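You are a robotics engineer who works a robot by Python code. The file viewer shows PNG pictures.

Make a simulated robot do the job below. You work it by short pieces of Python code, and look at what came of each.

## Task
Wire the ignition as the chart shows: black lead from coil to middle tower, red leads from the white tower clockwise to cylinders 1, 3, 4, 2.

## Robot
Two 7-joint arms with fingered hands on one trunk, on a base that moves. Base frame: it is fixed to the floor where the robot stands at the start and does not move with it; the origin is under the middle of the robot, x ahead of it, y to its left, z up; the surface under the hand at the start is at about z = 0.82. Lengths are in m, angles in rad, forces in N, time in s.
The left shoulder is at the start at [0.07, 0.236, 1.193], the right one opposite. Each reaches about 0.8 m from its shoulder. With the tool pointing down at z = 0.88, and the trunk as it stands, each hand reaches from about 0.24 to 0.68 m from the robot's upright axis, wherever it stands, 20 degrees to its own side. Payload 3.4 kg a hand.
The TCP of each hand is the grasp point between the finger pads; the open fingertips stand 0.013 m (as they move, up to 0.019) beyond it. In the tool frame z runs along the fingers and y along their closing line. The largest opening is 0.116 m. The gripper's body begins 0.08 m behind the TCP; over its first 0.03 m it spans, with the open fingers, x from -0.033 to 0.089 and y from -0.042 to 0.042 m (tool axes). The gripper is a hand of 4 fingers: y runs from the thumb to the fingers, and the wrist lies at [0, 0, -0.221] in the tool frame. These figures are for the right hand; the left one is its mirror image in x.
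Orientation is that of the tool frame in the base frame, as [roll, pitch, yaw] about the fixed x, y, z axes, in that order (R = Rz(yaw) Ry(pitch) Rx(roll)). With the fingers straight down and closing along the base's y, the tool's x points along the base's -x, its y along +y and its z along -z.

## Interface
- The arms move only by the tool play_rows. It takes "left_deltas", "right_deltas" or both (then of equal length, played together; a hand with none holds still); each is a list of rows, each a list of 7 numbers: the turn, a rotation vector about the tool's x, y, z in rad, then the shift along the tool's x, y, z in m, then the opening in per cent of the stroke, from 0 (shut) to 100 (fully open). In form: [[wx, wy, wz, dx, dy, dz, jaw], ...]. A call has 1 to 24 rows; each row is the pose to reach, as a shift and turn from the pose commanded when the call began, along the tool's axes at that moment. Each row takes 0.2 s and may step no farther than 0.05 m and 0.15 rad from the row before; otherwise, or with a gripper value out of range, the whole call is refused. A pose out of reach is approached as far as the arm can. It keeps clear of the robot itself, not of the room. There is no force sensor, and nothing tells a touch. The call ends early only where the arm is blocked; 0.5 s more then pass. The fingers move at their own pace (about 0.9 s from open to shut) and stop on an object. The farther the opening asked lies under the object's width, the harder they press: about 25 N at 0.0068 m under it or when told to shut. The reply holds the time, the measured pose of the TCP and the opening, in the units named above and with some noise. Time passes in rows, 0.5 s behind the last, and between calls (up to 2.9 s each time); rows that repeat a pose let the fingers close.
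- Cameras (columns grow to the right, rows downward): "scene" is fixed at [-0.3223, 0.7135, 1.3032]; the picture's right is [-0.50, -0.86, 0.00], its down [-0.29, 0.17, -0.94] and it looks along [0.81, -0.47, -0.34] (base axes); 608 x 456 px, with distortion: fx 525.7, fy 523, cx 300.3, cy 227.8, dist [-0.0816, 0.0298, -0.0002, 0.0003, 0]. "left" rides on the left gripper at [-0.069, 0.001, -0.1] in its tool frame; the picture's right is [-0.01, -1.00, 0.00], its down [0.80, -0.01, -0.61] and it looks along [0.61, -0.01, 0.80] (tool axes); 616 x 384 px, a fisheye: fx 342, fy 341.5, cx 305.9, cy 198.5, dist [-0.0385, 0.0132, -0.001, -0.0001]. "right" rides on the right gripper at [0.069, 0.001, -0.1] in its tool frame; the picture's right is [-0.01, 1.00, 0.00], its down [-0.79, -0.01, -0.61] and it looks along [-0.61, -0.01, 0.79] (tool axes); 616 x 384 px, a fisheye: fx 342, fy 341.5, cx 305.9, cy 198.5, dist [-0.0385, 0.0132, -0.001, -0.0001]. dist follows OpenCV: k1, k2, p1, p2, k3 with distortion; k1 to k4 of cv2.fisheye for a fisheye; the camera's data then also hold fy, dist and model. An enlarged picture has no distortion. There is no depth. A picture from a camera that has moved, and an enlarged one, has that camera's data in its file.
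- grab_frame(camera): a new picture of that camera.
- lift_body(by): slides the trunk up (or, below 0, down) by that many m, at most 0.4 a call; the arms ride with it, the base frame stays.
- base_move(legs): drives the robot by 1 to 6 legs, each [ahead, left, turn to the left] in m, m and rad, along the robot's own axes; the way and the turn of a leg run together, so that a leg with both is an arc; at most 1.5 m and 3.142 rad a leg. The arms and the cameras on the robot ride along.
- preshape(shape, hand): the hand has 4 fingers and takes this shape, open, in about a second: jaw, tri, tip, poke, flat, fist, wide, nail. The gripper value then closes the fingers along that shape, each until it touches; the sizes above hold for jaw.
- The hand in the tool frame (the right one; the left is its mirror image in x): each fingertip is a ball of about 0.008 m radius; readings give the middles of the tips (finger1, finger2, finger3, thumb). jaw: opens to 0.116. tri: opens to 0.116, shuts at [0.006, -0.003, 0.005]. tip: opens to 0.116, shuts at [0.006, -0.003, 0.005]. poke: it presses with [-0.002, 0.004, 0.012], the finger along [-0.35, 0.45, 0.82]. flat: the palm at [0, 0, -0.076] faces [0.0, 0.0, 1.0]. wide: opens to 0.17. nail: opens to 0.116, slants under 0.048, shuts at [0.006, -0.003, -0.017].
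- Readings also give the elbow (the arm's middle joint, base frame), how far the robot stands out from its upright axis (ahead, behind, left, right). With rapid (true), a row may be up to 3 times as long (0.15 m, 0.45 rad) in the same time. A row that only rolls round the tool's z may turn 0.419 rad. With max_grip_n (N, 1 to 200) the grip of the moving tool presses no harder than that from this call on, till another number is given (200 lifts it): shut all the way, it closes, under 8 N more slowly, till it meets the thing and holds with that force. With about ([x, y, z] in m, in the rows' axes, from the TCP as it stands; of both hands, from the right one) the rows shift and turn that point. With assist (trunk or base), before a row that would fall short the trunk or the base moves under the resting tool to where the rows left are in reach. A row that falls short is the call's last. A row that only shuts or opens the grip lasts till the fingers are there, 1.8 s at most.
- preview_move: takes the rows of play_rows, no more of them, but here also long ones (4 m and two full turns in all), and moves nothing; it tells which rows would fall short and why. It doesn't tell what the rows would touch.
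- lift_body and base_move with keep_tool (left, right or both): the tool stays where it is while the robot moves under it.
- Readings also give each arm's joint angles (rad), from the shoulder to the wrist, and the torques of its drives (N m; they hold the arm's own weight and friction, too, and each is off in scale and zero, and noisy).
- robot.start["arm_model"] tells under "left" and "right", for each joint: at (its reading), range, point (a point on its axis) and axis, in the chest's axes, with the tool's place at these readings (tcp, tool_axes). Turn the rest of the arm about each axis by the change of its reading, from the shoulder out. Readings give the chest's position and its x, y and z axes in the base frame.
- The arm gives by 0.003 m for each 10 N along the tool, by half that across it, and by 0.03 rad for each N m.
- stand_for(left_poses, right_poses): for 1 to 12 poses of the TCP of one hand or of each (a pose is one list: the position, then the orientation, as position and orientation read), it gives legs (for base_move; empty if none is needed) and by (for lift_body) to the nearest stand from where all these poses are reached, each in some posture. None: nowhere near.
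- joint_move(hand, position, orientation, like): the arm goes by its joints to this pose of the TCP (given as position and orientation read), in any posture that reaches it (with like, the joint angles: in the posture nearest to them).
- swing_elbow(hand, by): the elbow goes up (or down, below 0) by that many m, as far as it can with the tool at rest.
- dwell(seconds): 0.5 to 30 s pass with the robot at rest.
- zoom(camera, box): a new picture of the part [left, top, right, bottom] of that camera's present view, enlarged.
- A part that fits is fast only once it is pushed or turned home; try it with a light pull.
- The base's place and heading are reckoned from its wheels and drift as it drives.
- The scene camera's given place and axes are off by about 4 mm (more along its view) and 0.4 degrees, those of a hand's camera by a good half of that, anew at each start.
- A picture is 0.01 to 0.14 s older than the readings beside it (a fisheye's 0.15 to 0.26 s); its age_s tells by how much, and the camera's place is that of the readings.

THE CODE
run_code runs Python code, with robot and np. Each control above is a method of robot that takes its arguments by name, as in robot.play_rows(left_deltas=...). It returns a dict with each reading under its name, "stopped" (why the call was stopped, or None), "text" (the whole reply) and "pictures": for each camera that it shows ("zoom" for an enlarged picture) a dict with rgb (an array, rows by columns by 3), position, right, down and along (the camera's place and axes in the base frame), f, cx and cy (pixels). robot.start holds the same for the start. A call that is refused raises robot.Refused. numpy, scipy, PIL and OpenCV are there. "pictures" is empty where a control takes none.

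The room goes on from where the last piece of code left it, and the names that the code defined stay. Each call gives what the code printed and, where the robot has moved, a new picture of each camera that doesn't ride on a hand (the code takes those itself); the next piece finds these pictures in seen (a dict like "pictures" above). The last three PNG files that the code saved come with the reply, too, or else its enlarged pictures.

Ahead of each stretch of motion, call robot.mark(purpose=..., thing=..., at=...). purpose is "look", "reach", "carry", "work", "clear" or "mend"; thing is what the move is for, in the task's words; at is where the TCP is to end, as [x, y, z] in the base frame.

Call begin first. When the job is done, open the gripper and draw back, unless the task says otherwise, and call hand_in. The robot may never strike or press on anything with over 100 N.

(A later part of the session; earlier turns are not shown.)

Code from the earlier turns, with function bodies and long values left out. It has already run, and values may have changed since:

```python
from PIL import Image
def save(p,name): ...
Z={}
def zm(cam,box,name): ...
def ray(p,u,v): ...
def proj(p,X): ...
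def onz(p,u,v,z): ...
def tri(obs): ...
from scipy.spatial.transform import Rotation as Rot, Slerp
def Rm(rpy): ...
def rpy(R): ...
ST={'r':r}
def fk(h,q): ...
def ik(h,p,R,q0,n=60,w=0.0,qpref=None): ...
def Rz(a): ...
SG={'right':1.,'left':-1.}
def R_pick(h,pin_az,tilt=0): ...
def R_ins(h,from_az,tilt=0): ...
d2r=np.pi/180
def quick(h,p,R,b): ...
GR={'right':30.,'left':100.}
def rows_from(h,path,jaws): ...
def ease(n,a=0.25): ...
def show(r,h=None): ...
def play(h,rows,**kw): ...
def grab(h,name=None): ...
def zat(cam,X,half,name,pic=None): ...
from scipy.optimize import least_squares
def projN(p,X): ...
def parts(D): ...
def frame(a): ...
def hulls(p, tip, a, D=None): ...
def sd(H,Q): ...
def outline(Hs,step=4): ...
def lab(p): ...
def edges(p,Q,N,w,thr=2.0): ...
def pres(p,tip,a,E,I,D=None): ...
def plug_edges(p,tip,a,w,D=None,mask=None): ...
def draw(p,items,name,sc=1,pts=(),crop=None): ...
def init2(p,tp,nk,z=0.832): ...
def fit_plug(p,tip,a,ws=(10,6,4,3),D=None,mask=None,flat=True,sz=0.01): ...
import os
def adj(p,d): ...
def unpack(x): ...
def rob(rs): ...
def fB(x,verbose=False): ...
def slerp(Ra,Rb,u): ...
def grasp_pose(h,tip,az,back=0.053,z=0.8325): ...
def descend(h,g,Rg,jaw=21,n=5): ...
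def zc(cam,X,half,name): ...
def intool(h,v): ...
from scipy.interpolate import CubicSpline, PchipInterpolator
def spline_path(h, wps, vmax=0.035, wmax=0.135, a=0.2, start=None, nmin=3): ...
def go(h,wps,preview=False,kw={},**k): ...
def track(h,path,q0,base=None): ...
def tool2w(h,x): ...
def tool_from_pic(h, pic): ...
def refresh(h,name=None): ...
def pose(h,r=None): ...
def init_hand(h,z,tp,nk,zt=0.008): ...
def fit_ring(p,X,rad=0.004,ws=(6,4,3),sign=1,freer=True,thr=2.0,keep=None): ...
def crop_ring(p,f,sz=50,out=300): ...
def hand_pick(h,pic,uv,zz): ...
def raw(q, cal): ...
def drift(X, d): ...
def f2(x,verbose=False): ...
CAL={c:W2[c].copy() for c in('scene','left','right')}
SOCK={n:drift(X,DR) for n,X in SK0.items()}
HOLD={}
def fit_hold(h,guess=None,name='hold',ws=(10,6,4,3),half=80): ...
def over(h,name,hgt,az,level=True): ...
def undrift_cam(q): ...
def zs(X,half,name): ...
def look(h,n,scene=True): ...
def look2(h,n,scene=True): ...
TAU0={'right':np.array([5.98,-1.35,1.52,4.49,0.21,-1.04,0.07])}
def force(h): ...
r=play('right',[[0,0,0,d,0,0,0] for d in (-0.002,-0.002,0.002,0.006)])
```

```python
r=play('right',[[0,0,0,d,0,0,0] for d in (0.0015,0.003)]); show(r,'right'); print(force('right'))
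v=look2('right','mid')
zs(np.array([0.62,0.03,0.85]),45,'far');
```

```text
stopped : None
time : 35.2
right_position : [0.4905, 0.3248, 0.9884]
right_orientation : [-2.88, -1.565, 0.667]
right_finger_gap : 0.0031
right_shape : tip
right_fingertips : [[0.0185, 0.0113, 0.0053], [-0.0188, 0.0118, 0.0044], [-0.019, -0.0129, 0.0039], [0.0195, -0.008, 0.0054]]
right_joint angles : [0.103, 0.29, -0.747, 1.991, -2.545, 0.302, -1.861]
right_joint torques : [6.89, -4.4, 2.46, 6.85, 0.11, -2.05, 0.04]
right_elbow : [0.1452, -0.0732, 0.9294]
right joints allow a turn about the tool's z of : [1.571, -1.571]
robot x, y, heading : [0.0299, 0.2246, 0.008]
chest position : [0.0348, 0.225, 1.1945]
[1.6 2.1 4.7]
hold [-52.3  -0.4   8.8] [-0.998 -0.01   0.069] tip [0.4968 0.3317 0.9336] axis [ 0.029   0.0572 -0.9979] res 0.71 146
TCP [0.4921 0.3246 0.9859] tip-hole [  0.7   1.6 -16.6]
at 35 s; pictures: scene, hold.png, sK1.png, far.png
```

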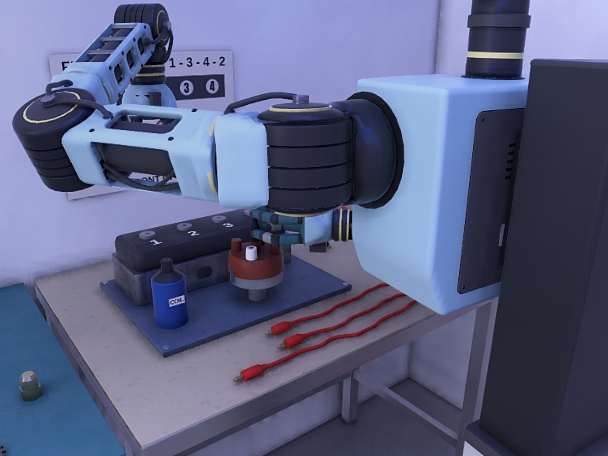

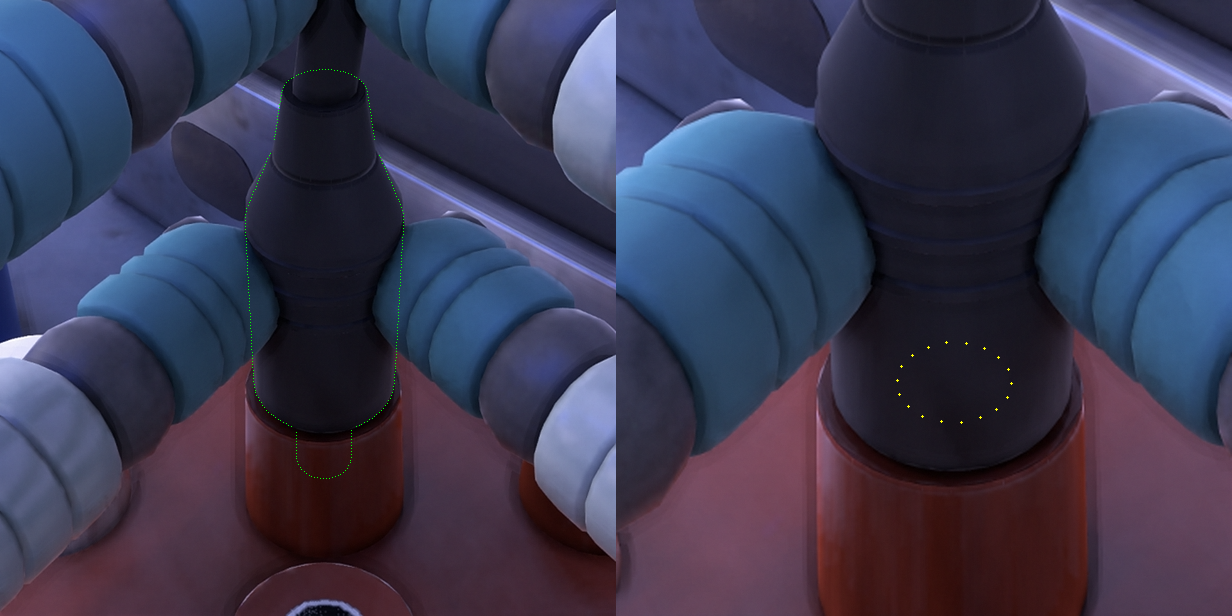

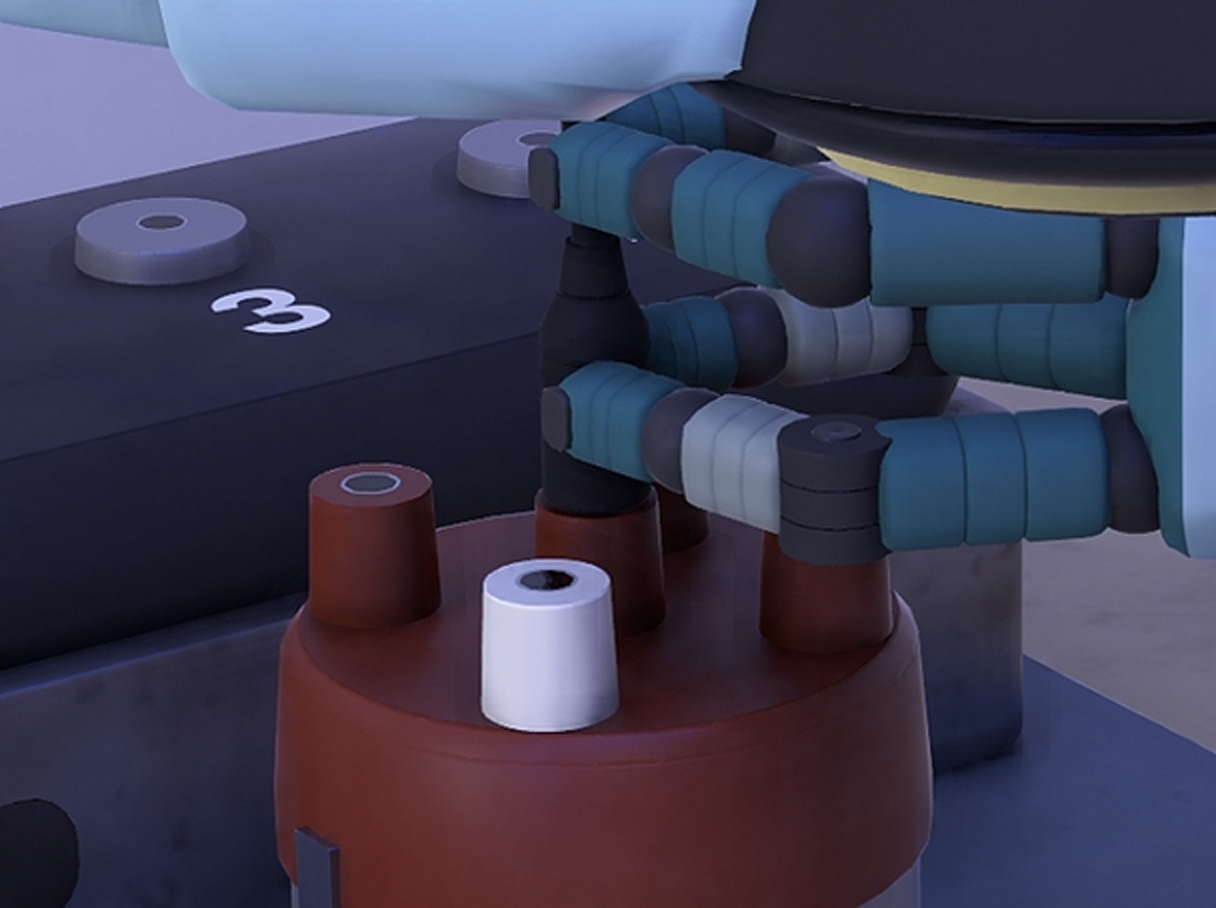

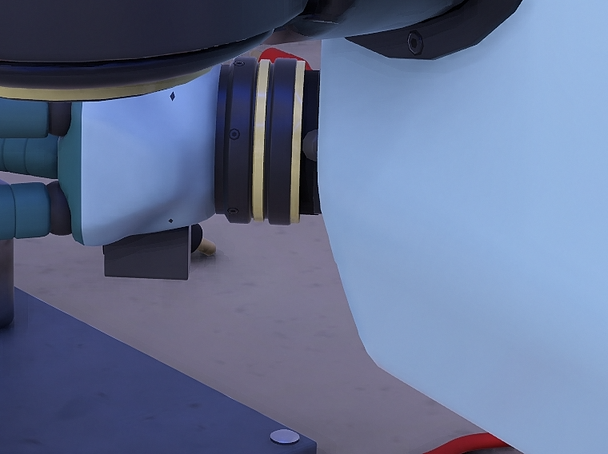

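```python
p_,R_=pose('right')
q=zs(p_+R_@np.array([-0.02,0,-0.10]),60,'hand')
for y in(-0.04,-0.03,-0.02,-0.01,0):
    out=[]
    for uv in[(105,276),(188,279)]:
        o_,d_=ray(Z['far'],*uv); X=o_+d_*((y-(o_-p_)@R_[:,1])/(d_@R_[:,1])); out.append(np.round(R_.T@(X-p_),3))
    print(y,out)
print('free tip',onz(Z['far'],212,250,0.8285))
pl=refresh('left','l'); 
zat('left',p_+R_@np.array([-0.02,0,-0.08]),70,'Lh');
```

```text
-0.04 [array([-0.037, -0.04 , -0.098]), array([-0.037, -0.04 , -0.127])]
-0.03 [array([-0.041, -0.03 , -0.097]), array([-0.041, -0.03 , -0.126])]
-0.02 [array([-0.045, -0.02 , -0.096]), array([-0.045, -0.02 , -0.126])]
-0.01 [array([-0.05 , -0.01 , -0.095]), array([-0.049, -0.01 , -0.125])]
0 [array([-0.054,  0.   , -0.094]), array([-0.053,  0.   , -0.124])]
free tip [0.6536 0.0569 0.8285]
at 35 s; pictures: hand.png, l.png, Lh.png
```

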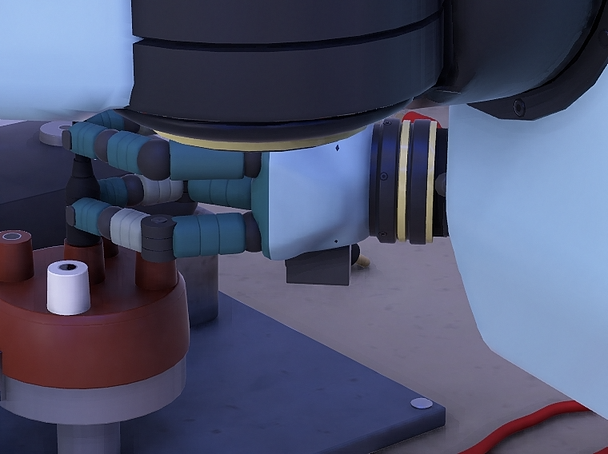

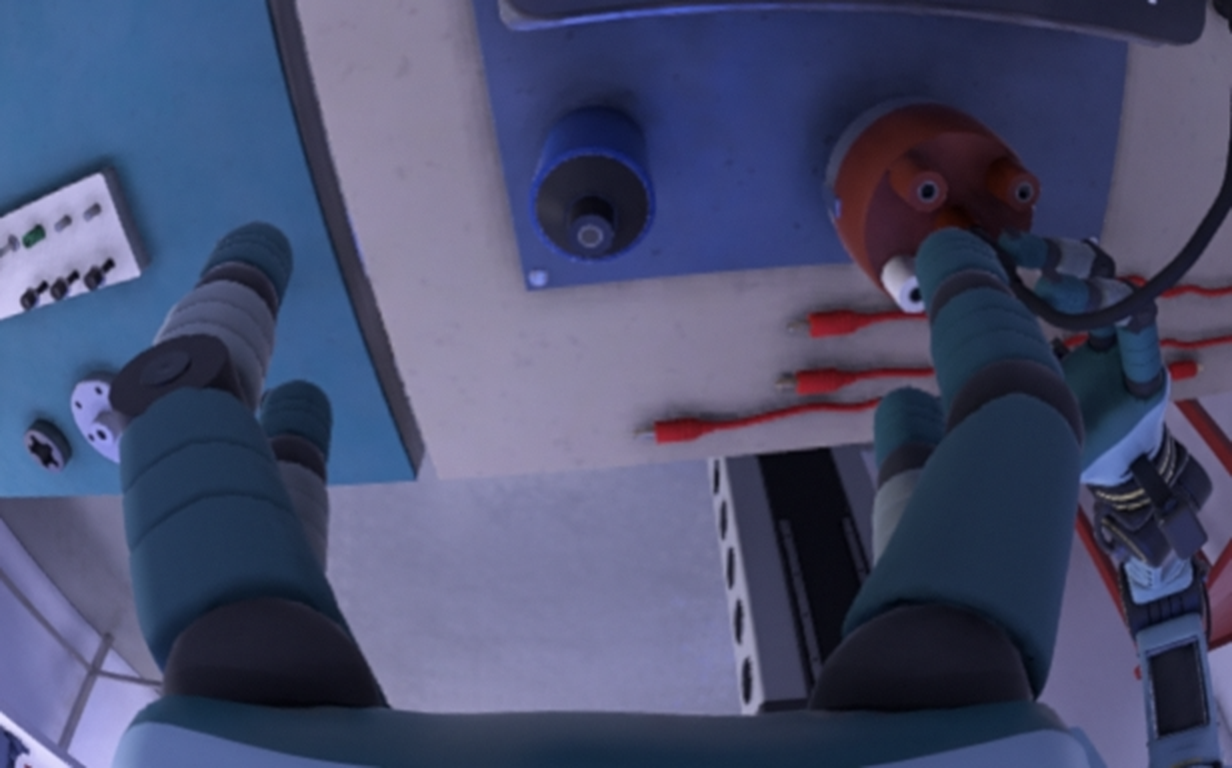

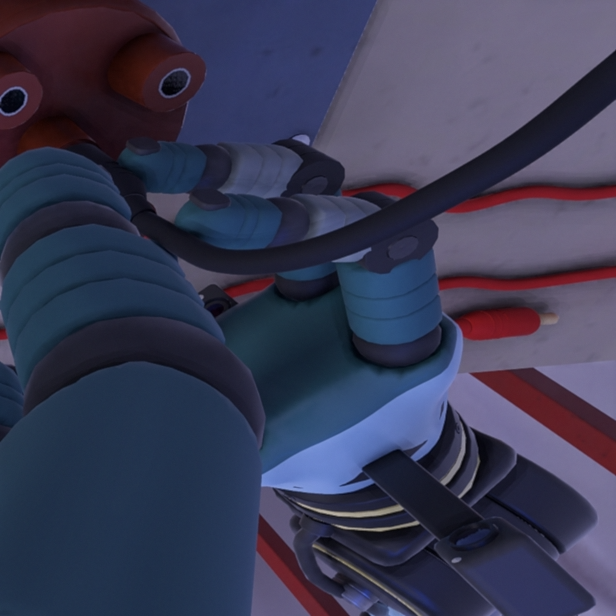

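```python
p0,R0=pose('right')
robot.mark(purpose='clear',thing='black lead in the middle tower',at=(p0+R0@np.array([0.045,0.02,-0.075])).tolist())
r=play('right',[[0,0,0,-0.003,0,0,15],[0,0,0,-0.003,0,0,28],[0,0,0,0.0,0,-0.010,28],[0,0,0,0.01,0.002,-0.035,28],[0,0,0,0.03,0.01,-0.062,28],[0,0,0,0.045,0.02,-0.075,28]]); show(r,'right')
p=refresh('right','r')
zs(np.array([0.62,0.09,0.86]),40,'far');
zs(SOCK['mid']+[0,0,0.015],38,'sK1');
```

```text
stopped : None
time : 37.4
right_position : [0.4603, 0.2539, 1.0326]
right_orientation : [-3.03, -1.567, 0.819]
right_finger_gap : 0.032
right_shape : tip
right_fingertips : [[0.0192, 0.0245, 0.0048], [-0.0191, 0.0254, 0.005], [-0.0185, -0.0237, 0.0054], [0.0189, -0.0241, 0.0052]]
right_joint angles : [-0.016, 0.524, -0.592, 2.306, -2.464, 0.382, -1.782]
right_joint torques : [3.26, 1.02, 1.43, 4.04, 0.25, -0.92, 0.09]
right_elbow : [0.122, -0.1346, 0.9494]
right joints allow a turn about the tool's z of : [2.094, -1.745]
robot x, y, heading : [0.0299, 0.2246, 0.008]
chest position : [0.0342, 0.2253, 1.194]
at 37 s; pictures: scene, r.png, far.png, sK1.png
```

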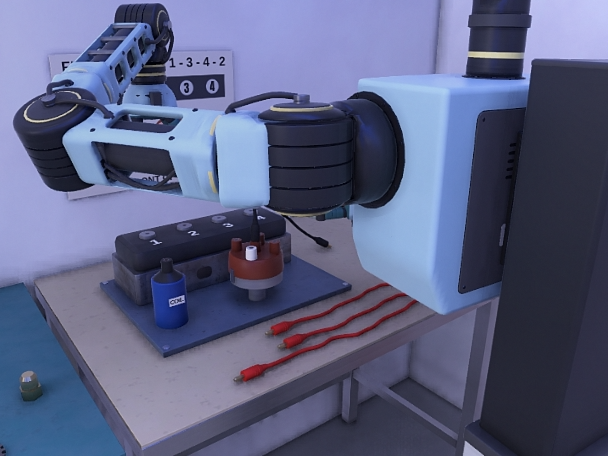

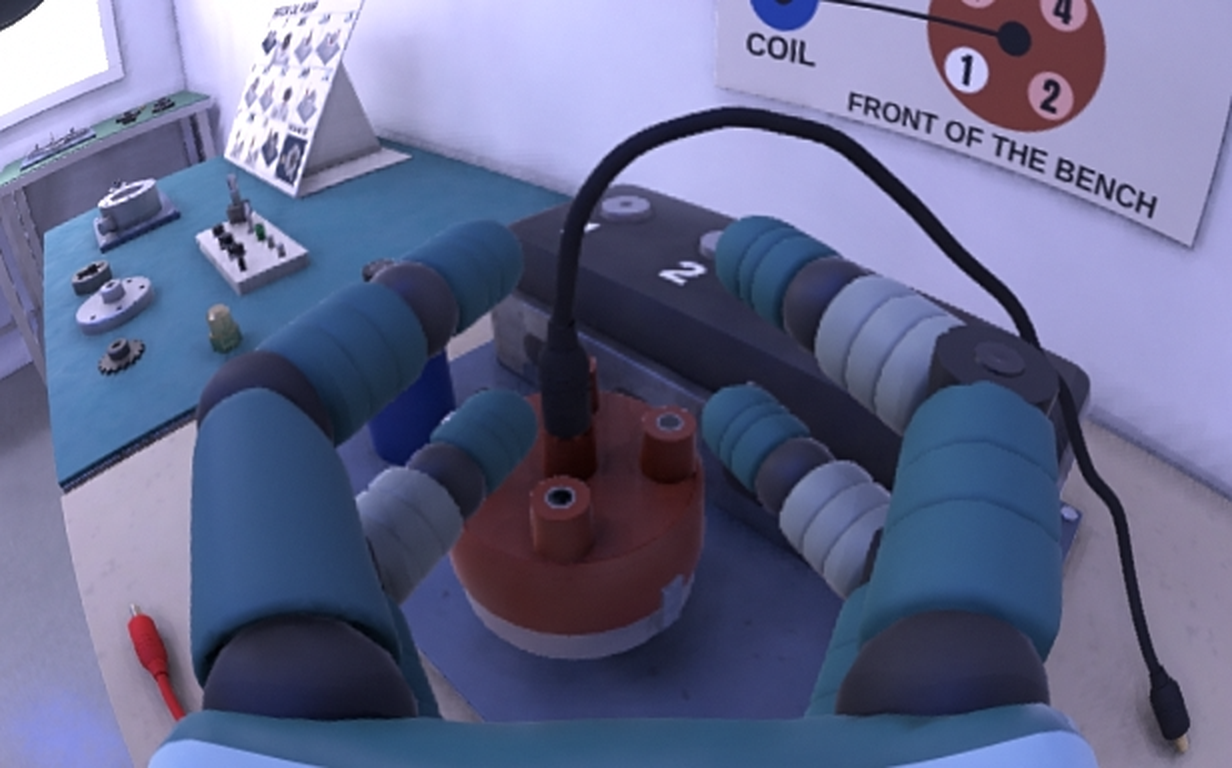

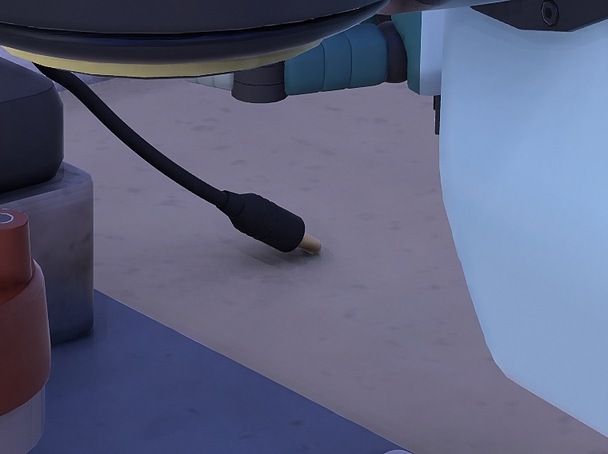

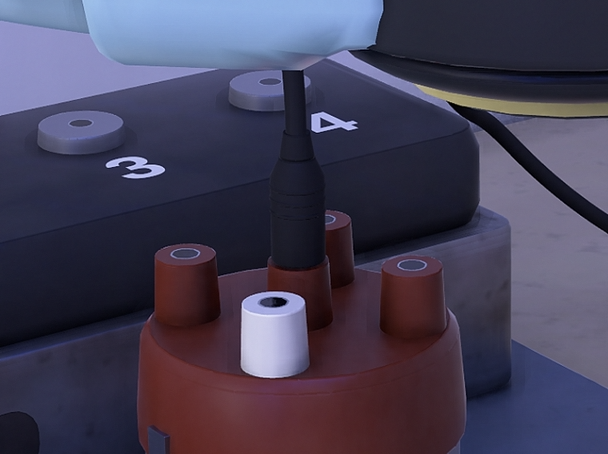

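```python
def fit_multi(ps,tip,a,ws=(10,6,4,3),wts=None,masks=None):
    tip0=np.array(tip,float); a0,e1,e2=frame(np.array(a,float)); x=np.zeros(5)
    def un(x):
        a=a0+x[3]*e1+x[4]*e2; a/=np.linalg.norm(a); return tip0+x[:3]*1e-3,a
    off=np.zeros((len(ps),2))
    for w in ws:
        ES=[]
        for i,p in enumerate(ps):
            q=dict(p); q['cx']=p['cx']+off[i,0]; q['cy']=p['cy']+off[i,1]; lab(p); q['lab']=p['lab']
            ES.append(plug_edges(q,*un(x),w,None,masks[i] if masks else None))
        def f(y):
            t,a=un(y[:5]); of=y[5:].reshape(-1,2); out=[]
            for p,(E,I),o_ in zip(ps,ES,of):
                rs=pres(p,t,a,E-o_,I); out.append(0.4*(np.sign(rs)*np.sqrt(2*(np.sqrt(1+rs**2)-1)) if w>5 else rob(rs)))
                out.append(o_/(p['f']/((t-p['position'])@p['along'])*0.0007))
            return np.concatenate(out)
        y=least_squares(f,np.r_[x,off.ravel()],x_scale=[1,1,1,.02,.02]+[1]*off.size).x; x=y[:5]; off=y[5:].reshape(-1,2)
    t,a=un(x); return dict(tip=t,a=a,off=off)
def side(ims,name):
    H=max(i.shape[0] for i in ims); Image.fromarray(np.concatenate([np.pad(i,((0,H-i.shape[0]),(0,0),(0,0))) for i in ims],1)).save(name+'.png')
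pa=adj(p,CAL['right'])
t,e=tri([(Z['far'],319,247),(pa,1183/2,748/2)]); nk,e2=tri([(Z['far'],222,201),(pa,1158/2,672/2)]); print(t,e,nk,e2)
zq=zc('right',(t+nk)/2,45,'tmp')
v=fit_multi([Z['far'],zq],t,t-nk); print(v, np.arctan2(v['a'][1],v['a'][0])/d2r, np.arcsin(-v['a'][2])/d2r)
side([draw(Z['far'],[v],None),draw(zq,[v],None)],'fit'); os.remove('tmp.png')
```

```text
[0.668  0.0479 0.8225] [0.0014445655526274552, 0.001444565552627543] [0.6723 0.0938 0.8508] [0.0003700616794677404, 0.00037006167946781755]
{'tip': array([0.6681, 0.0485, 0.8224]), 'a': array([-0.0037, -0.8347, -0.5507]), 'off': array([[ 0.7528,  0.6445],
       [ 0.184 , -1.4122]])} -90.25178454789683 33.41250102869163
at 37 s; pictures: fit.png
```

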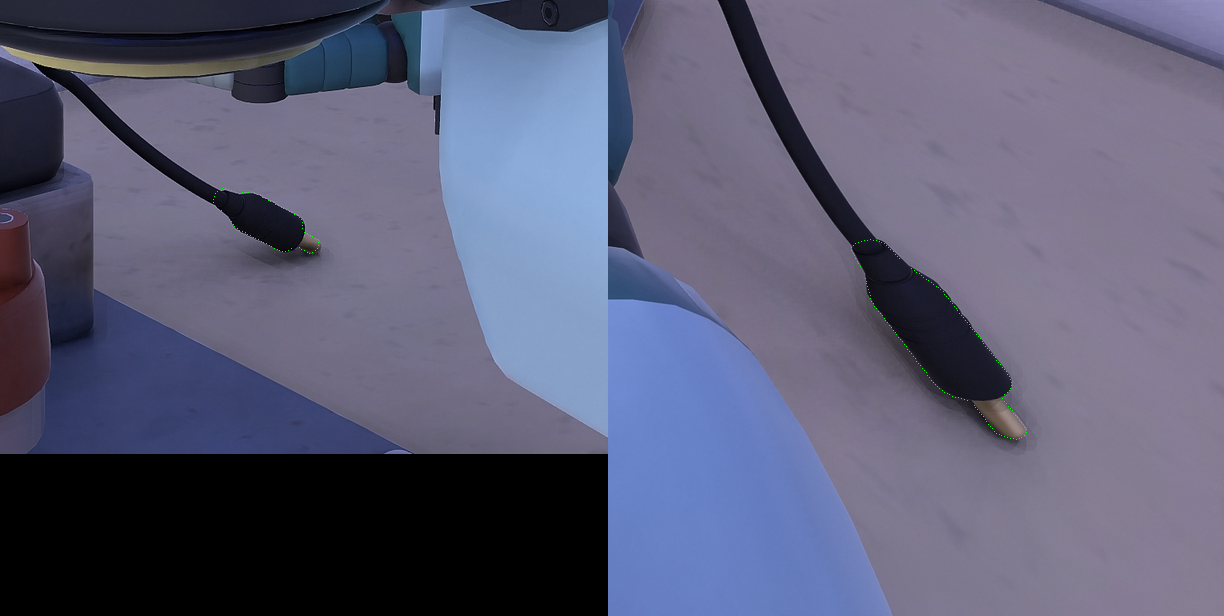

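```python
def R_along(h,a,roll_to=None,roll=0):
    a=np.array(a,float); a/=np.linalg.norm(a); x=-SG[h]*a; z=np.array([0,0,-1.]); z=z-a*(z@a); z/=np.linalg.norm(z)
    if roll:
        y=np.cross(z,x); y*=np.sign(y@np.array(roll_to,float)); z=z*np.cos(roll)+y*np.sin(roll)
    return np.c_[x,np.cross(z,x),z]
def grasp_along(h,tip,a,Rg,back=0.053,zt=0.005):
    return np.array(tip)-np.array(a)*back-Rg[:,2]*zt
def resample(path,jaws,n,start):
    P=np.array([start[0]]+[p for p,_ in path]); Rs=Rot.from_matrix([start[1]]+[R for _,R in path]); t=np.linspace(0,1,len(P)); u=np.arange(1,n+1)/n
    sl=Slerp(t,Rs)(u).as_matrix(); fp=PchipInterpolator(t,P)(u)
    return list(zip(fp,sl)),list(np.interp(u,t[1:],jaws))
def go2(wl,wr,preview=False,kw={},**k):
    PJ={h:spline_path(h,w,**k) for h,w in(('left',wl),('right',wr))}
    n=max(len(v[0]) for v in PJ.values())
    if 24<n<=31:
        for a_ in (0.15,0.1,0.06):
            k2=dict(k); k2.update(a=a_,wmax=0.145,vmax=max(k.get('vmax',0),0.042))
            PJ={h:spline_path(h,w,**k2) for h,w in(('left',wl),('right',wr))}; n=max(len(v[0]) for v in PJ.values())
            if n<=24: break
    for h in PJ:
        if len(PJ[h][0])!=n: PJ[h]=resample(*PJ[h],n,pose(h))
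    if preview:
        idx=np.unique(np.linspace(0,n-1,min(24,n)).round().astype(int))
        t=robot.preview_move(**{h+'_deltas':rows_from(h,[PJ[h][0][i] for i in idx],[PJ[h][1][i] for i in idx]) for h in PJ})['text']; print(n,'rows:',t); return PJ
    nch=int(np.ceil(n/24)); m=int(np.ceil(n/nch))
    for i in range(0,n,m):
        rows={h:rows_from(h,PJ[h][0][i:i+m],PJ[h][1][i:i+m]) for h in PJ}
        r=robot.play_rows(**{h+'_deltas':rows[h] for h in PJ},**kw); ST['r']=r
        for h in PJ: GR[h]=rows[h][-1][6]
        if r['stopped']: print('STOPPED',r['stopped']); break
    return r
vK=v
Rg=R_along('right',vK['a'],[1,0,0],22*d2r); g=grasp_along('right',vK['tip'],vK['a'],Rg); pre=g-0.05*Rg[:,2]; print(g,pre,Rg)
p0,R0=pose('right')
wr=[(np.array([0.52,0.10,1.0]),slerp(R0,Rg,0.6)),(pre-0.03*Rg[:,2]+[-0.02,0,0],Rg),(pre,Rg)]
wl=[(np.array([0.42,0.66,1.10]),R_pick('left',98*d2r),28)]
PJ=go2(wl,wr,preview=True)
for h in PJ:
    for q,e,el in track(h,PJ[h][0],ST['r'][h+'_joint angles'])[::3]: print(h,q.round(2),round(e,4),el.round(3))
```

```text
[0.6664 0.0902 0.8554] [0.6476 0.0648 0.8941] [[ 0.0037  0.9263  0.3768]
 [ 0.8347 -0.2104  0.5089]
 [ 0.5507  0.3127 -0.7739]]
14 rows: every row is in reach
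left fingertips at the last pose, as now bent (base frame): [[0.487, 0.65, 1.095], [0.481, 0.687, 1.095], [0.351, 0.669, 1.095], [0.356, 0.632, 1.095]]
right fingertips at the last pose, as now bent (base frame): [[0.675, 0.077, 0.908], [0.674, 0.045, 0.887], [0.629, 0.055, 0.872], [0.629, 0.087, 0.893]]
left [ 1.54  0.84 -1.11  1.54 -1.61  2.01 -0.9 ] 0.0 [0.3  0.65 1.2 ]
left [ 1.51  0.99 -1.09  1.65 -1.57  2.01 -1.25] 0.0 [0.27  0.677 1.198]
left [ 1.48  1.16 -1.06  1.74 -1.53  2.   -1.71] 0.0 [0.23  0.703 1.196]
left [ 1.45  1.34 -1.03  1.8  -1.5   1.99 -2.2 ] 0.0 [0.187 0.722 1.198]
left [ 1.43  1.47 -1.03  1.83 -1.48  1.97 -2.61] 0.0002 [0.151 0.731 1.202]
right [-0.    0.55 -0.58  2.31 -2.44  0.4  -1.77] 0.0002 [ 0.126 -0.14   0.952]
right [ 0.17  0.97 -0.51  2.33 -2.06  0.45 -1.84] 0.0001 [ 0.156 -0.227  1.034]
right [ 0.44  1.12 -0.58  2.12 -1.65  0.72 -2.22] 0.0 [ 0.182 -0.25   1.084]
right [ 0.7   0.92 -0.73  1.77 -1.76  1.04 -2.44] 0.0 [ 0.236 -0.216  1.07 ]
right [ 0.82  0.69 -0.82  1.41 -1.83  1.05 -2.62] 0.0 [ 0.279 -0.169  1.056]
at 37 s; pictures: scene
```

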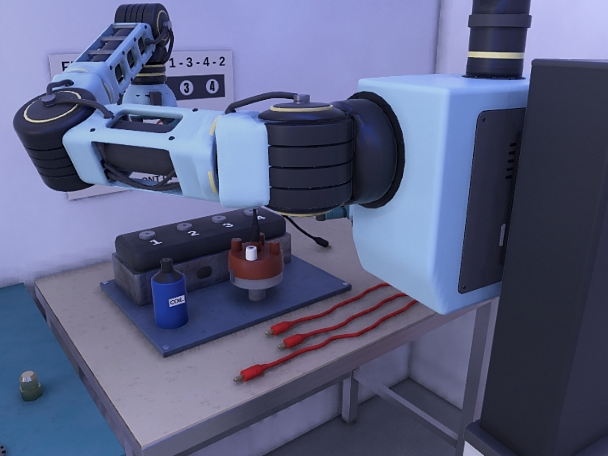

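```python
robot.mark(purpose='reach',thing='free end of the black lead',at=g.tolist())
r=go2(wl,wr); show(r,'right'); show(r,'left')
p=refresh('right','r'); pl=refresh('left','l')
zq=zc('right',vK['tip']-0.03*vK['a'],65,'tmp'); sq=zs(vK['tip']-0.03*vK['a'],38,'far')
v=fit_multi([sq,zq],vK['tip'],vK['a'],ws=(14,8,4,3)); print(v,intool('right',v))
side([draw(sq,[v],None),draw(zq,[v],None)],'fit'); os.remove('tmp.png'); os.remove('far.png')
```

```text
stopped : None
time : 41.5
right_position : [0.648, 0.062, 0.8941]
right_orientation : [2.755, -0.585, 1.565]
right_finger_gap : 0.0321
right_shape : tip
right_fingertips : [[0.0192, 0.0245, 0.0048], [-0.0191, 0.0254, 0.005], [-0.0185, -0.0237, 0.0054], [0.0189, -0.0241, 0.0052]]
right_joint angles : [0.813, 0.675, -0.808, 1.388, -1.834, 1.051, -2.632]
right_joint torques : [10.72, 3.51, 4.3, 2.12, 0.4, -0.53, 0.08]
right_elbow : [0.2783, -0.1634, 1.052]
right joints allow a turn about the tool's z of : [6.109, -0.349]
robot x, y, heading : [0.0299, 0.2246, 0.008]
chest position : [0.033, 0.2257, 1.1954]
stopped : None
time : 41.5
left_position : [0.419, 0.6586, 1.0971]
left_orientation : [3.141, -0.001, 1.708]
left_finger_gap : 0.0319
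left_shape : jaw
left_fingertips : [[-0.0192, 0.0239, 0.0051], [0.0187, 0.0238, 0.0049], [0.0194, -0.0241, 0.005], [-0.0195, -0.0239, 0.0048]]
left_joint angles : [1.592, 1.503, -1.197, 1.852, -1.457, 1.946, -2.639]
left_joint torques : [6.81, 0.62, 4.89, -0.68, 0.21, -0.09, 0.0]
left_elbow : [0.1447, 0.7331, 1.2054]
left joints allow a turn about the tool's z of : [0.349, -5.585]
robot x, y, heading : [0.0299, 0.2246, 0.008]
chest position : [0.033, 0.2257, 1.1954]
{'tip': array([0.6674, 0.048 , 0.8214]), 'a': array([-0.011 , -0.8378, -0.5459]), 'off': array([[ 0.2682, -1.0884],
       [-1.7878, -1.7321]])} (array([-51.4,  -2.6,  54.7]), array([-1.   , -0.003, -0.009]))
at 41 s; pictures: scene, r.png, l.png, fit.png
```

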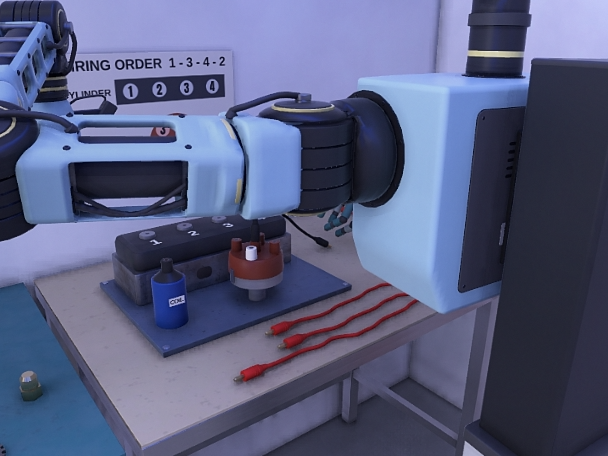

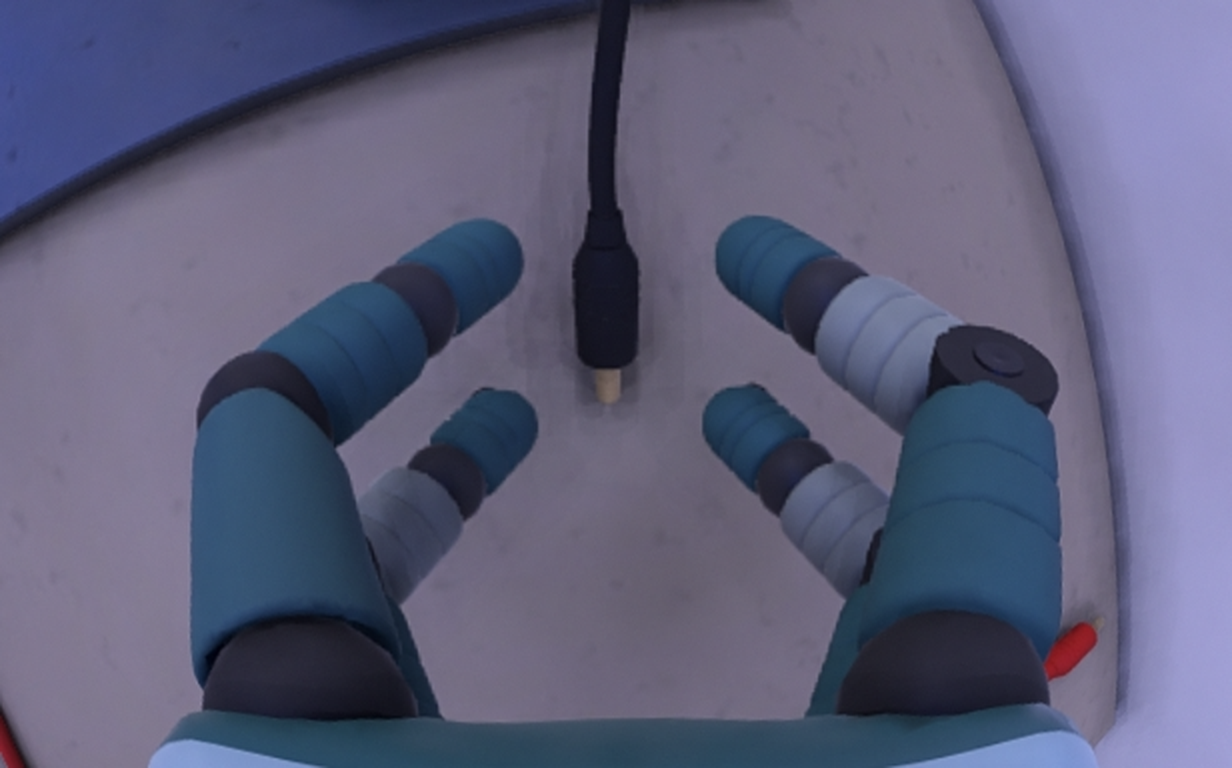

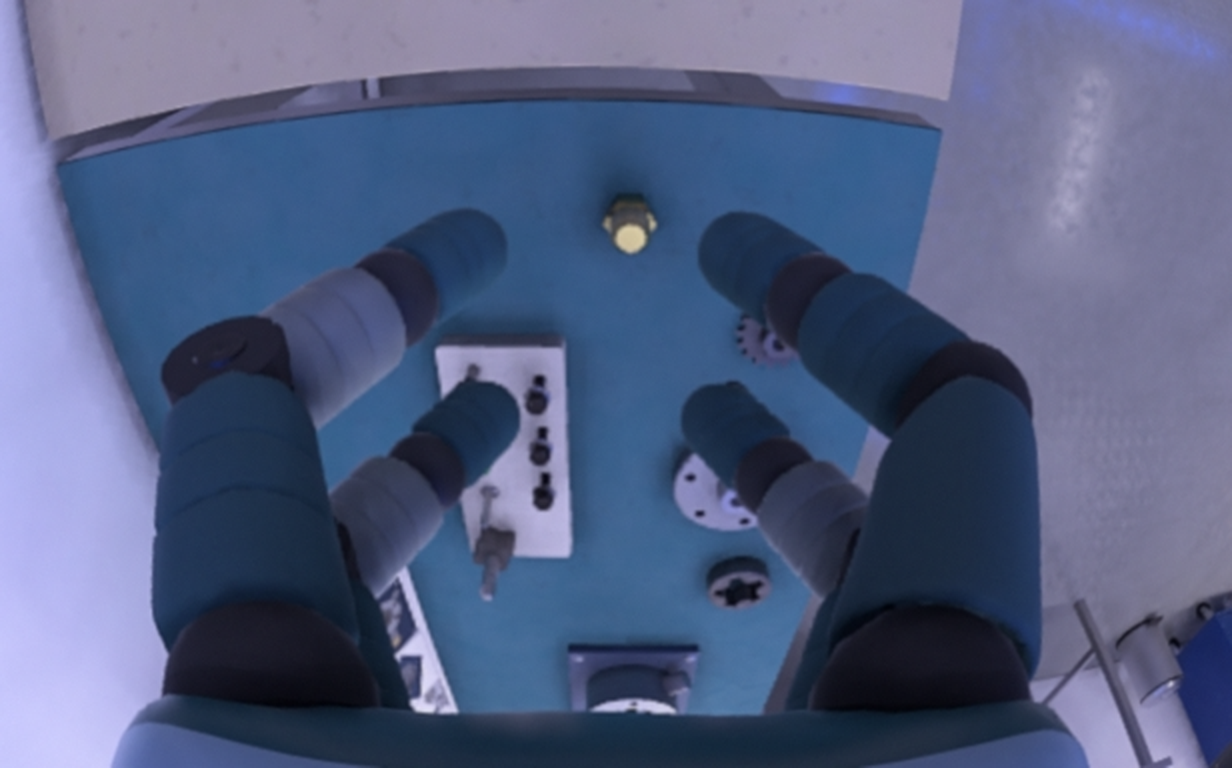

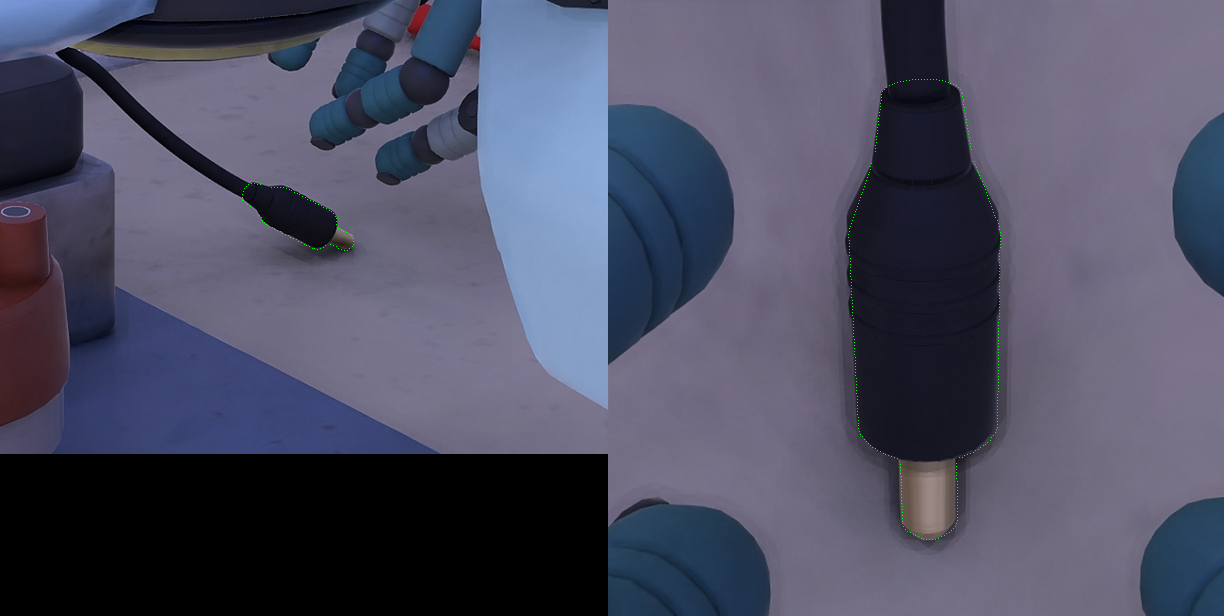

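```python
def move_in(h,d,jaw=24,w=(0,0,0),n=4,close=True):
    d=np.array(d,float); rows=[]
    for u in ease(n,0.35):
        k=min(1,u/0.6); k=1-(1-k)**1.5
        rows.append([*(np.array(w)*k),d[0]*k,d[1]*k,d[2]*u,jaw])
    if close: rows+=[rows[-1][:6]+[jaw],rows[-1][:6]+[0]]
    return play(h,[list(map(float,x)) for x in rows])
r=move_in('right',[0.0016,-0.0026,0.0502]); show(r,'right')
z,v=fit_hold('right',(np.array([-0.053,0,0.005]),np.array([-1,0,0.]))); 
sq=zs(v['tip']-0.03*v['a'],38,'far'); side([draw(sq,[v],None),draw(z,[v],None)],'fit'); os.remove('far.png'); os.remove('hold.png')
```

```text
stopped : None
time : 44.4
right_position : [0.668, 0.0896, 0.8548]
right_orientation : [2.758, -0.585, 1.567]
right_finger_gap : 0.0022
right_shape : tip
right_fingertips : [[0.0192, 0.0096, 0.0068], [-0.0194, 0.0133, 0.0036], [-0.0194, -0.013, 0.0041], [0.0184, -0.0088, 0.006]]
right_joint angles : [0.831, 0.545, -0.855, 1.213, -1.869, 0.977, -2.688]
right_joint torques : [11.49, 2.16, 3.69, 2.37, 0.44, -0.55, 0.08]
right_elbow : [0.2955, -0.1352, 1.0413]
right joints allow a turn about the tool's z of : [6.109, -0.349]
robot x, y, heading : [0.0299, 0.2246, 0.008]
chest position : [0.0331, 0.2258, 1.1954]
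hold [-53.9  -1.1   3.8] [-0.999 -0.036  0.006] tip [0.6663 0.0462 0.8225] axis [-0.0349 -0.8215 -0.5691] res 0.87 196
at 44 s; pictures: scene, fit.png
```

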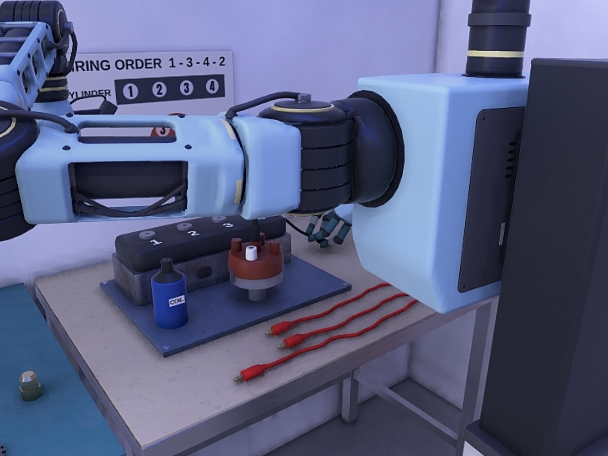

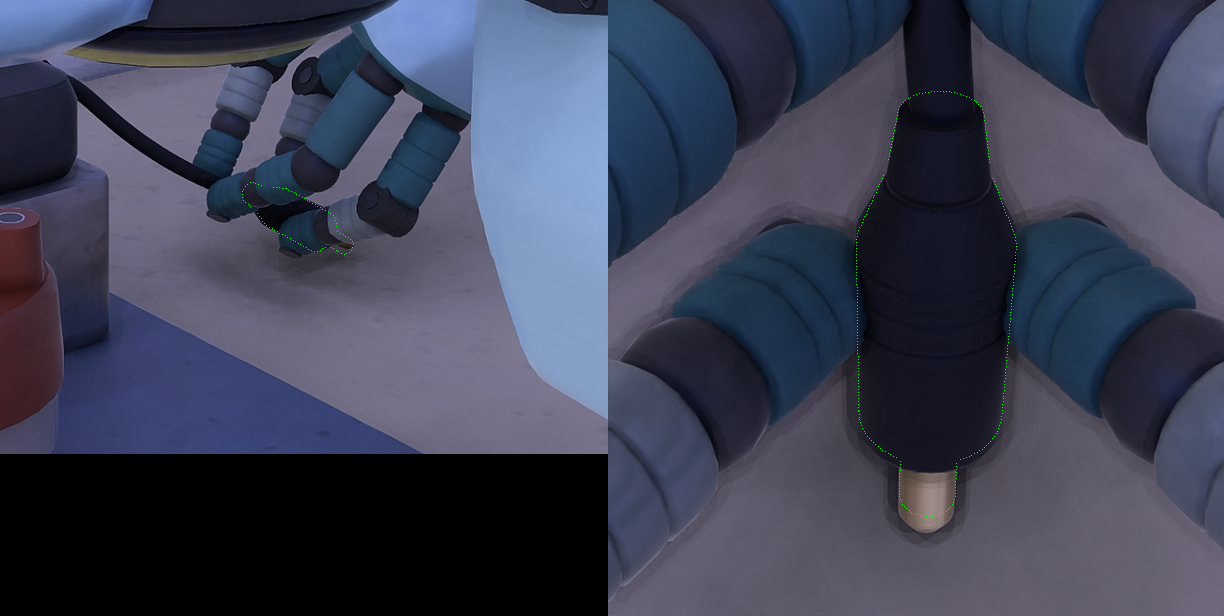

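```python
z,v=fit_hold('right',(np.array([-0.0545,-0.0012,0.002]),np.array([-1,-0.03,0.])),ws=(12,8,4,3))
p=refresh('right'); z3=zc('right',tool2w('right',[0.015,0,0.004]),70,'tmp')
br=lambda im:np.clip((im/255.)**0.6*255,0,255).astype(np.uint8)
side([draw(z,[v],None),br(z3['rgb'])],'fit'); os.remove('tmp.png'); os.remove('hold.png')
```

```text
hold [-54.3  -1.3   1.7] [-0.998 -0.04  -0.052] tip [0.6653 0.0448 0.8238] axis [-0.0606 -0.8493 -0.5245] res 0.7 236
at 44 s; pictures: fit.png
```

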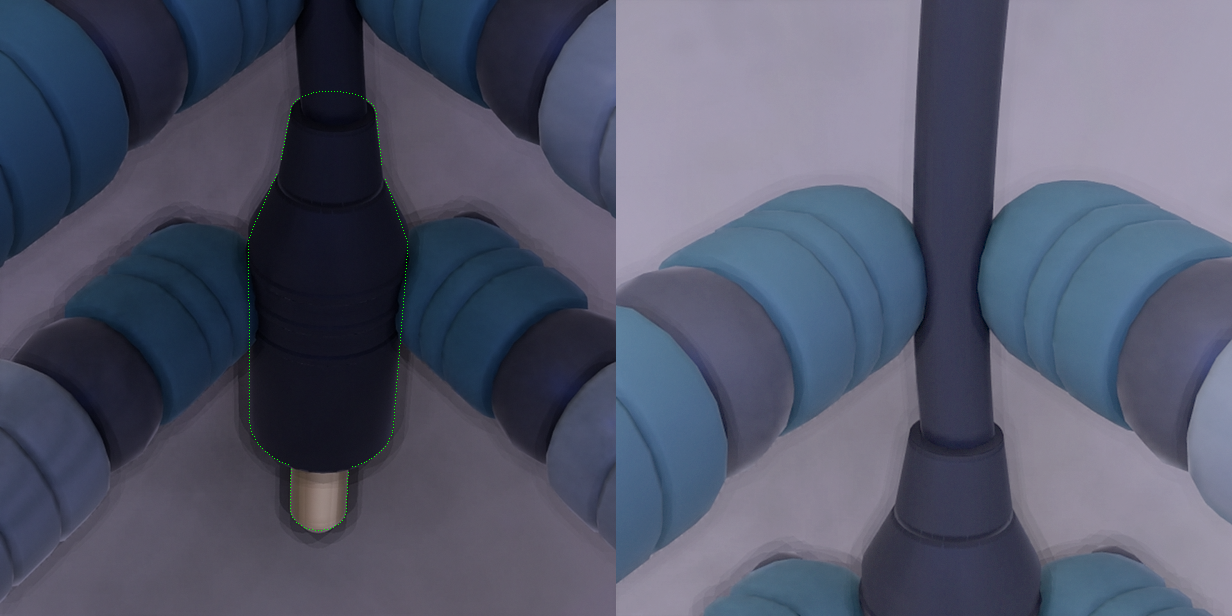

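```python
OCC=[]
def plug_edges(p,tip,a,w,D=None,mask=None):
    Q,N,I=outline(hulls(p,tip,a,D),3); ax=projN(p,tip-0.05*a)-projN(p,tip); ax/=np.linalg.norm(ax)
    keep=~((I==2)&(N@ax>0.45))
    for X,rad in p.get('occ',[]):
        keep&=np.linalg.norm(Q-projN(p,X),axis=1)>p['f']*rad/((X-p['position'])@p['along'])
    Q,N,I=Q[keep],N[keep],I[keep]; E,ok=edges(p,Q,N,w)
    if mask is not None: ok&=mask(E,I)
    return E[ok],I[ok]
def occ(h,z):
    p,R=pose(h); z['occ']=[(p+R@np.array(t),0.0095) for t in ST['r'][h+'_fingertips']]; return z
def fit_hold(h,guess=None,name='hold',ws=(12,8,4,3),half=70):
    p,R=pose(h); t,a=guess or HOLD[h]
    z=occ(h,zc(h,p+R@np.array([-0.022*SG[h],0,0.006]),half,name))
    v=fit_plug(z,p+R@t,R@a,ws=ws,flat=False,sz=0.05); HOLD[h]=(R.T@(v['tip']-p),R.T@v['a'])
    print('hold',np.round(HOLD[h][0]*1e3,1),np.round(HOLD[h][1],3),'tip',v['tip'],'axis',v['a'],'res',round(v['res'],2),v['n'])
    return z,v
z,v=fit_hold('right',(np.array([-0.054,-0.0012,0.0025]),np.array([-1,-0.04,0.])))
draw(z,[v],'hold')
p0,R0=pose('right'); g,Rg=over('right','coil',0.009,213,False)
wps=[(p0+[-0.012,0,0.05],slerp(R0,R_ins('right',-115*d2r),0.15)),(np.array([0.52,0.17,1.04]),R_ins('right',-115*d2r)),(np.array([0.42,0.32,1.07]),R_ins('right',-130*d2r)),(np.array([0.46,0.46,1.045]),Rg),(g,Rg)]
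go('right',wps,preview=True)
path,_=spline_path('right',wps)
for q,e,el in track('right',path,ST['r']['right_joint angles'])[::3]: print(q.round(2),round(e,4),el.round(3))
```

```text
hold [-54.6  -1.3   1.8] [-0.997 -0.04  -0.06 ] tip [0.6654 0.0446 0.8236] axis [-0.0635 -0.8528 -0.5184] res 0.55 234
25 rows: every row is in reach
right fingertips at the last pose, as now bent (base frame): [[0.497, 0.495, 1.031], [0.497, 0.491, 0.993], [0.483, 0.513, 0.993], [0.487, 0.511, 1.03]]
[ 0.83  0.54 -0.85  1.2  -1.85  0.98 -2.7 ] 0.0001 [ 0.296 -0.132  1.045]
[ 0.79  0.63 -0.75  1.34 -1.72  1.   -2.68] 0.0 [ 0.281 -0.154  1.046]
[ 0.55  0.72 -0.54  1.59 -1.4   0.9  -2.72] 0.0 [ 0.236 -0.179  1.026]
[ 0.24  0.69 -0.37  1.87 -1.17  0.71 -2.77] 0.0 [ 0.18  -0.176  0.991]
[ 0.2   0.83 -0.61  2.25 -1.71  0.27 -2.15] 0.0001 [ 0.165 -0.201  1.008]
[-0.11  0.24 -0.68  2.4  -2.8   0.6  -1.73] 0.0 [ 0.094 -0.059  0.925]
[-0.5  -0.4  -0.77  2.06 -2.86  0.37 -2.45] 0.0269 [0.001 0.114 0.972]
[-0.23 -0.4  -0.75  1.67 -2.86  0.09 -2.3 ] 0.0651 [0.066 0.114 0.953]
[-0.11 -0.4  -0.74  1.54 -2.86  0.04 -2.23] 0.0689 [0.094 0.114 0.951]
at 44 s; pictures: scene, hold.png
```

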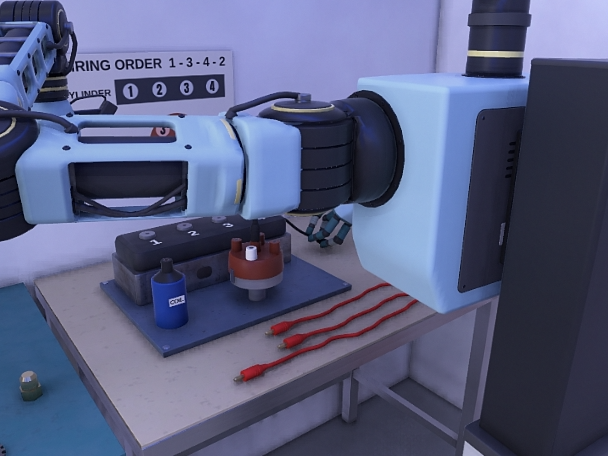

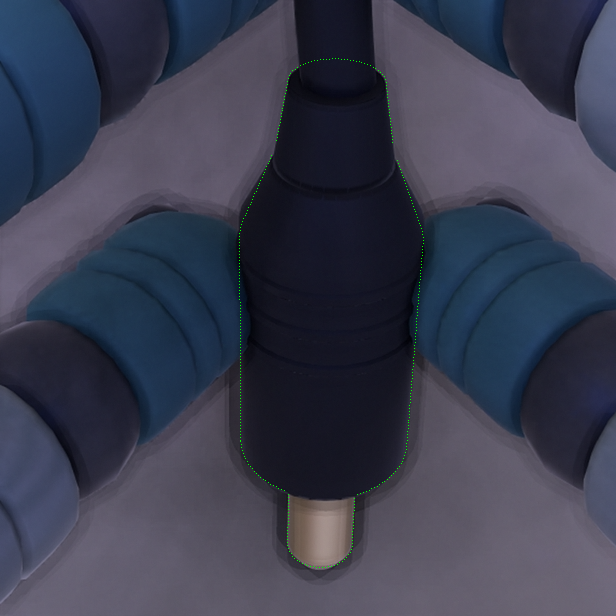

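```python
robot.mark(purpose='carry',thing='black lead to the coil',at=g.tolist())
r=go('right',wps); show(r,'right')
TAU0['right']=np.array(r['right_joint torques'])
p=refresh('right','r')
```

```text
stopped : None
time : 49.6
right_position : [0.4864, 0.5014, 1.0123]
right_orientation : [2.949, -1.565, 0.772]
right_finger_gap : 0.0028
right_shape : tip
right_fingertips : [[0.0192, 0.0096, 0.0068], [-0.0194, 0.0133, 0.0036], [-0.0194, -0.013, 0.0041], [0.0184, -0.0088, 0.006]]
right_joint angles : [1.339, -0.307, -1.984, 1.438, -0.302, -1.272, -2.763]
right_joint torques : [7.88, -2.2, 4.88, -0.79, -0.67, -0.33, 0.15]
right_elbow : [0.3446, 0.0961, 1.1266]
right joints allow a turn about the tool's z of : [2.618, -0.349]
robot x, y, heading : [0.0299, 0.2246, 0.008]
chest position : [0.0326, 0.2256, 1.1963]
at 50 s; pictures: scene, r.png
```

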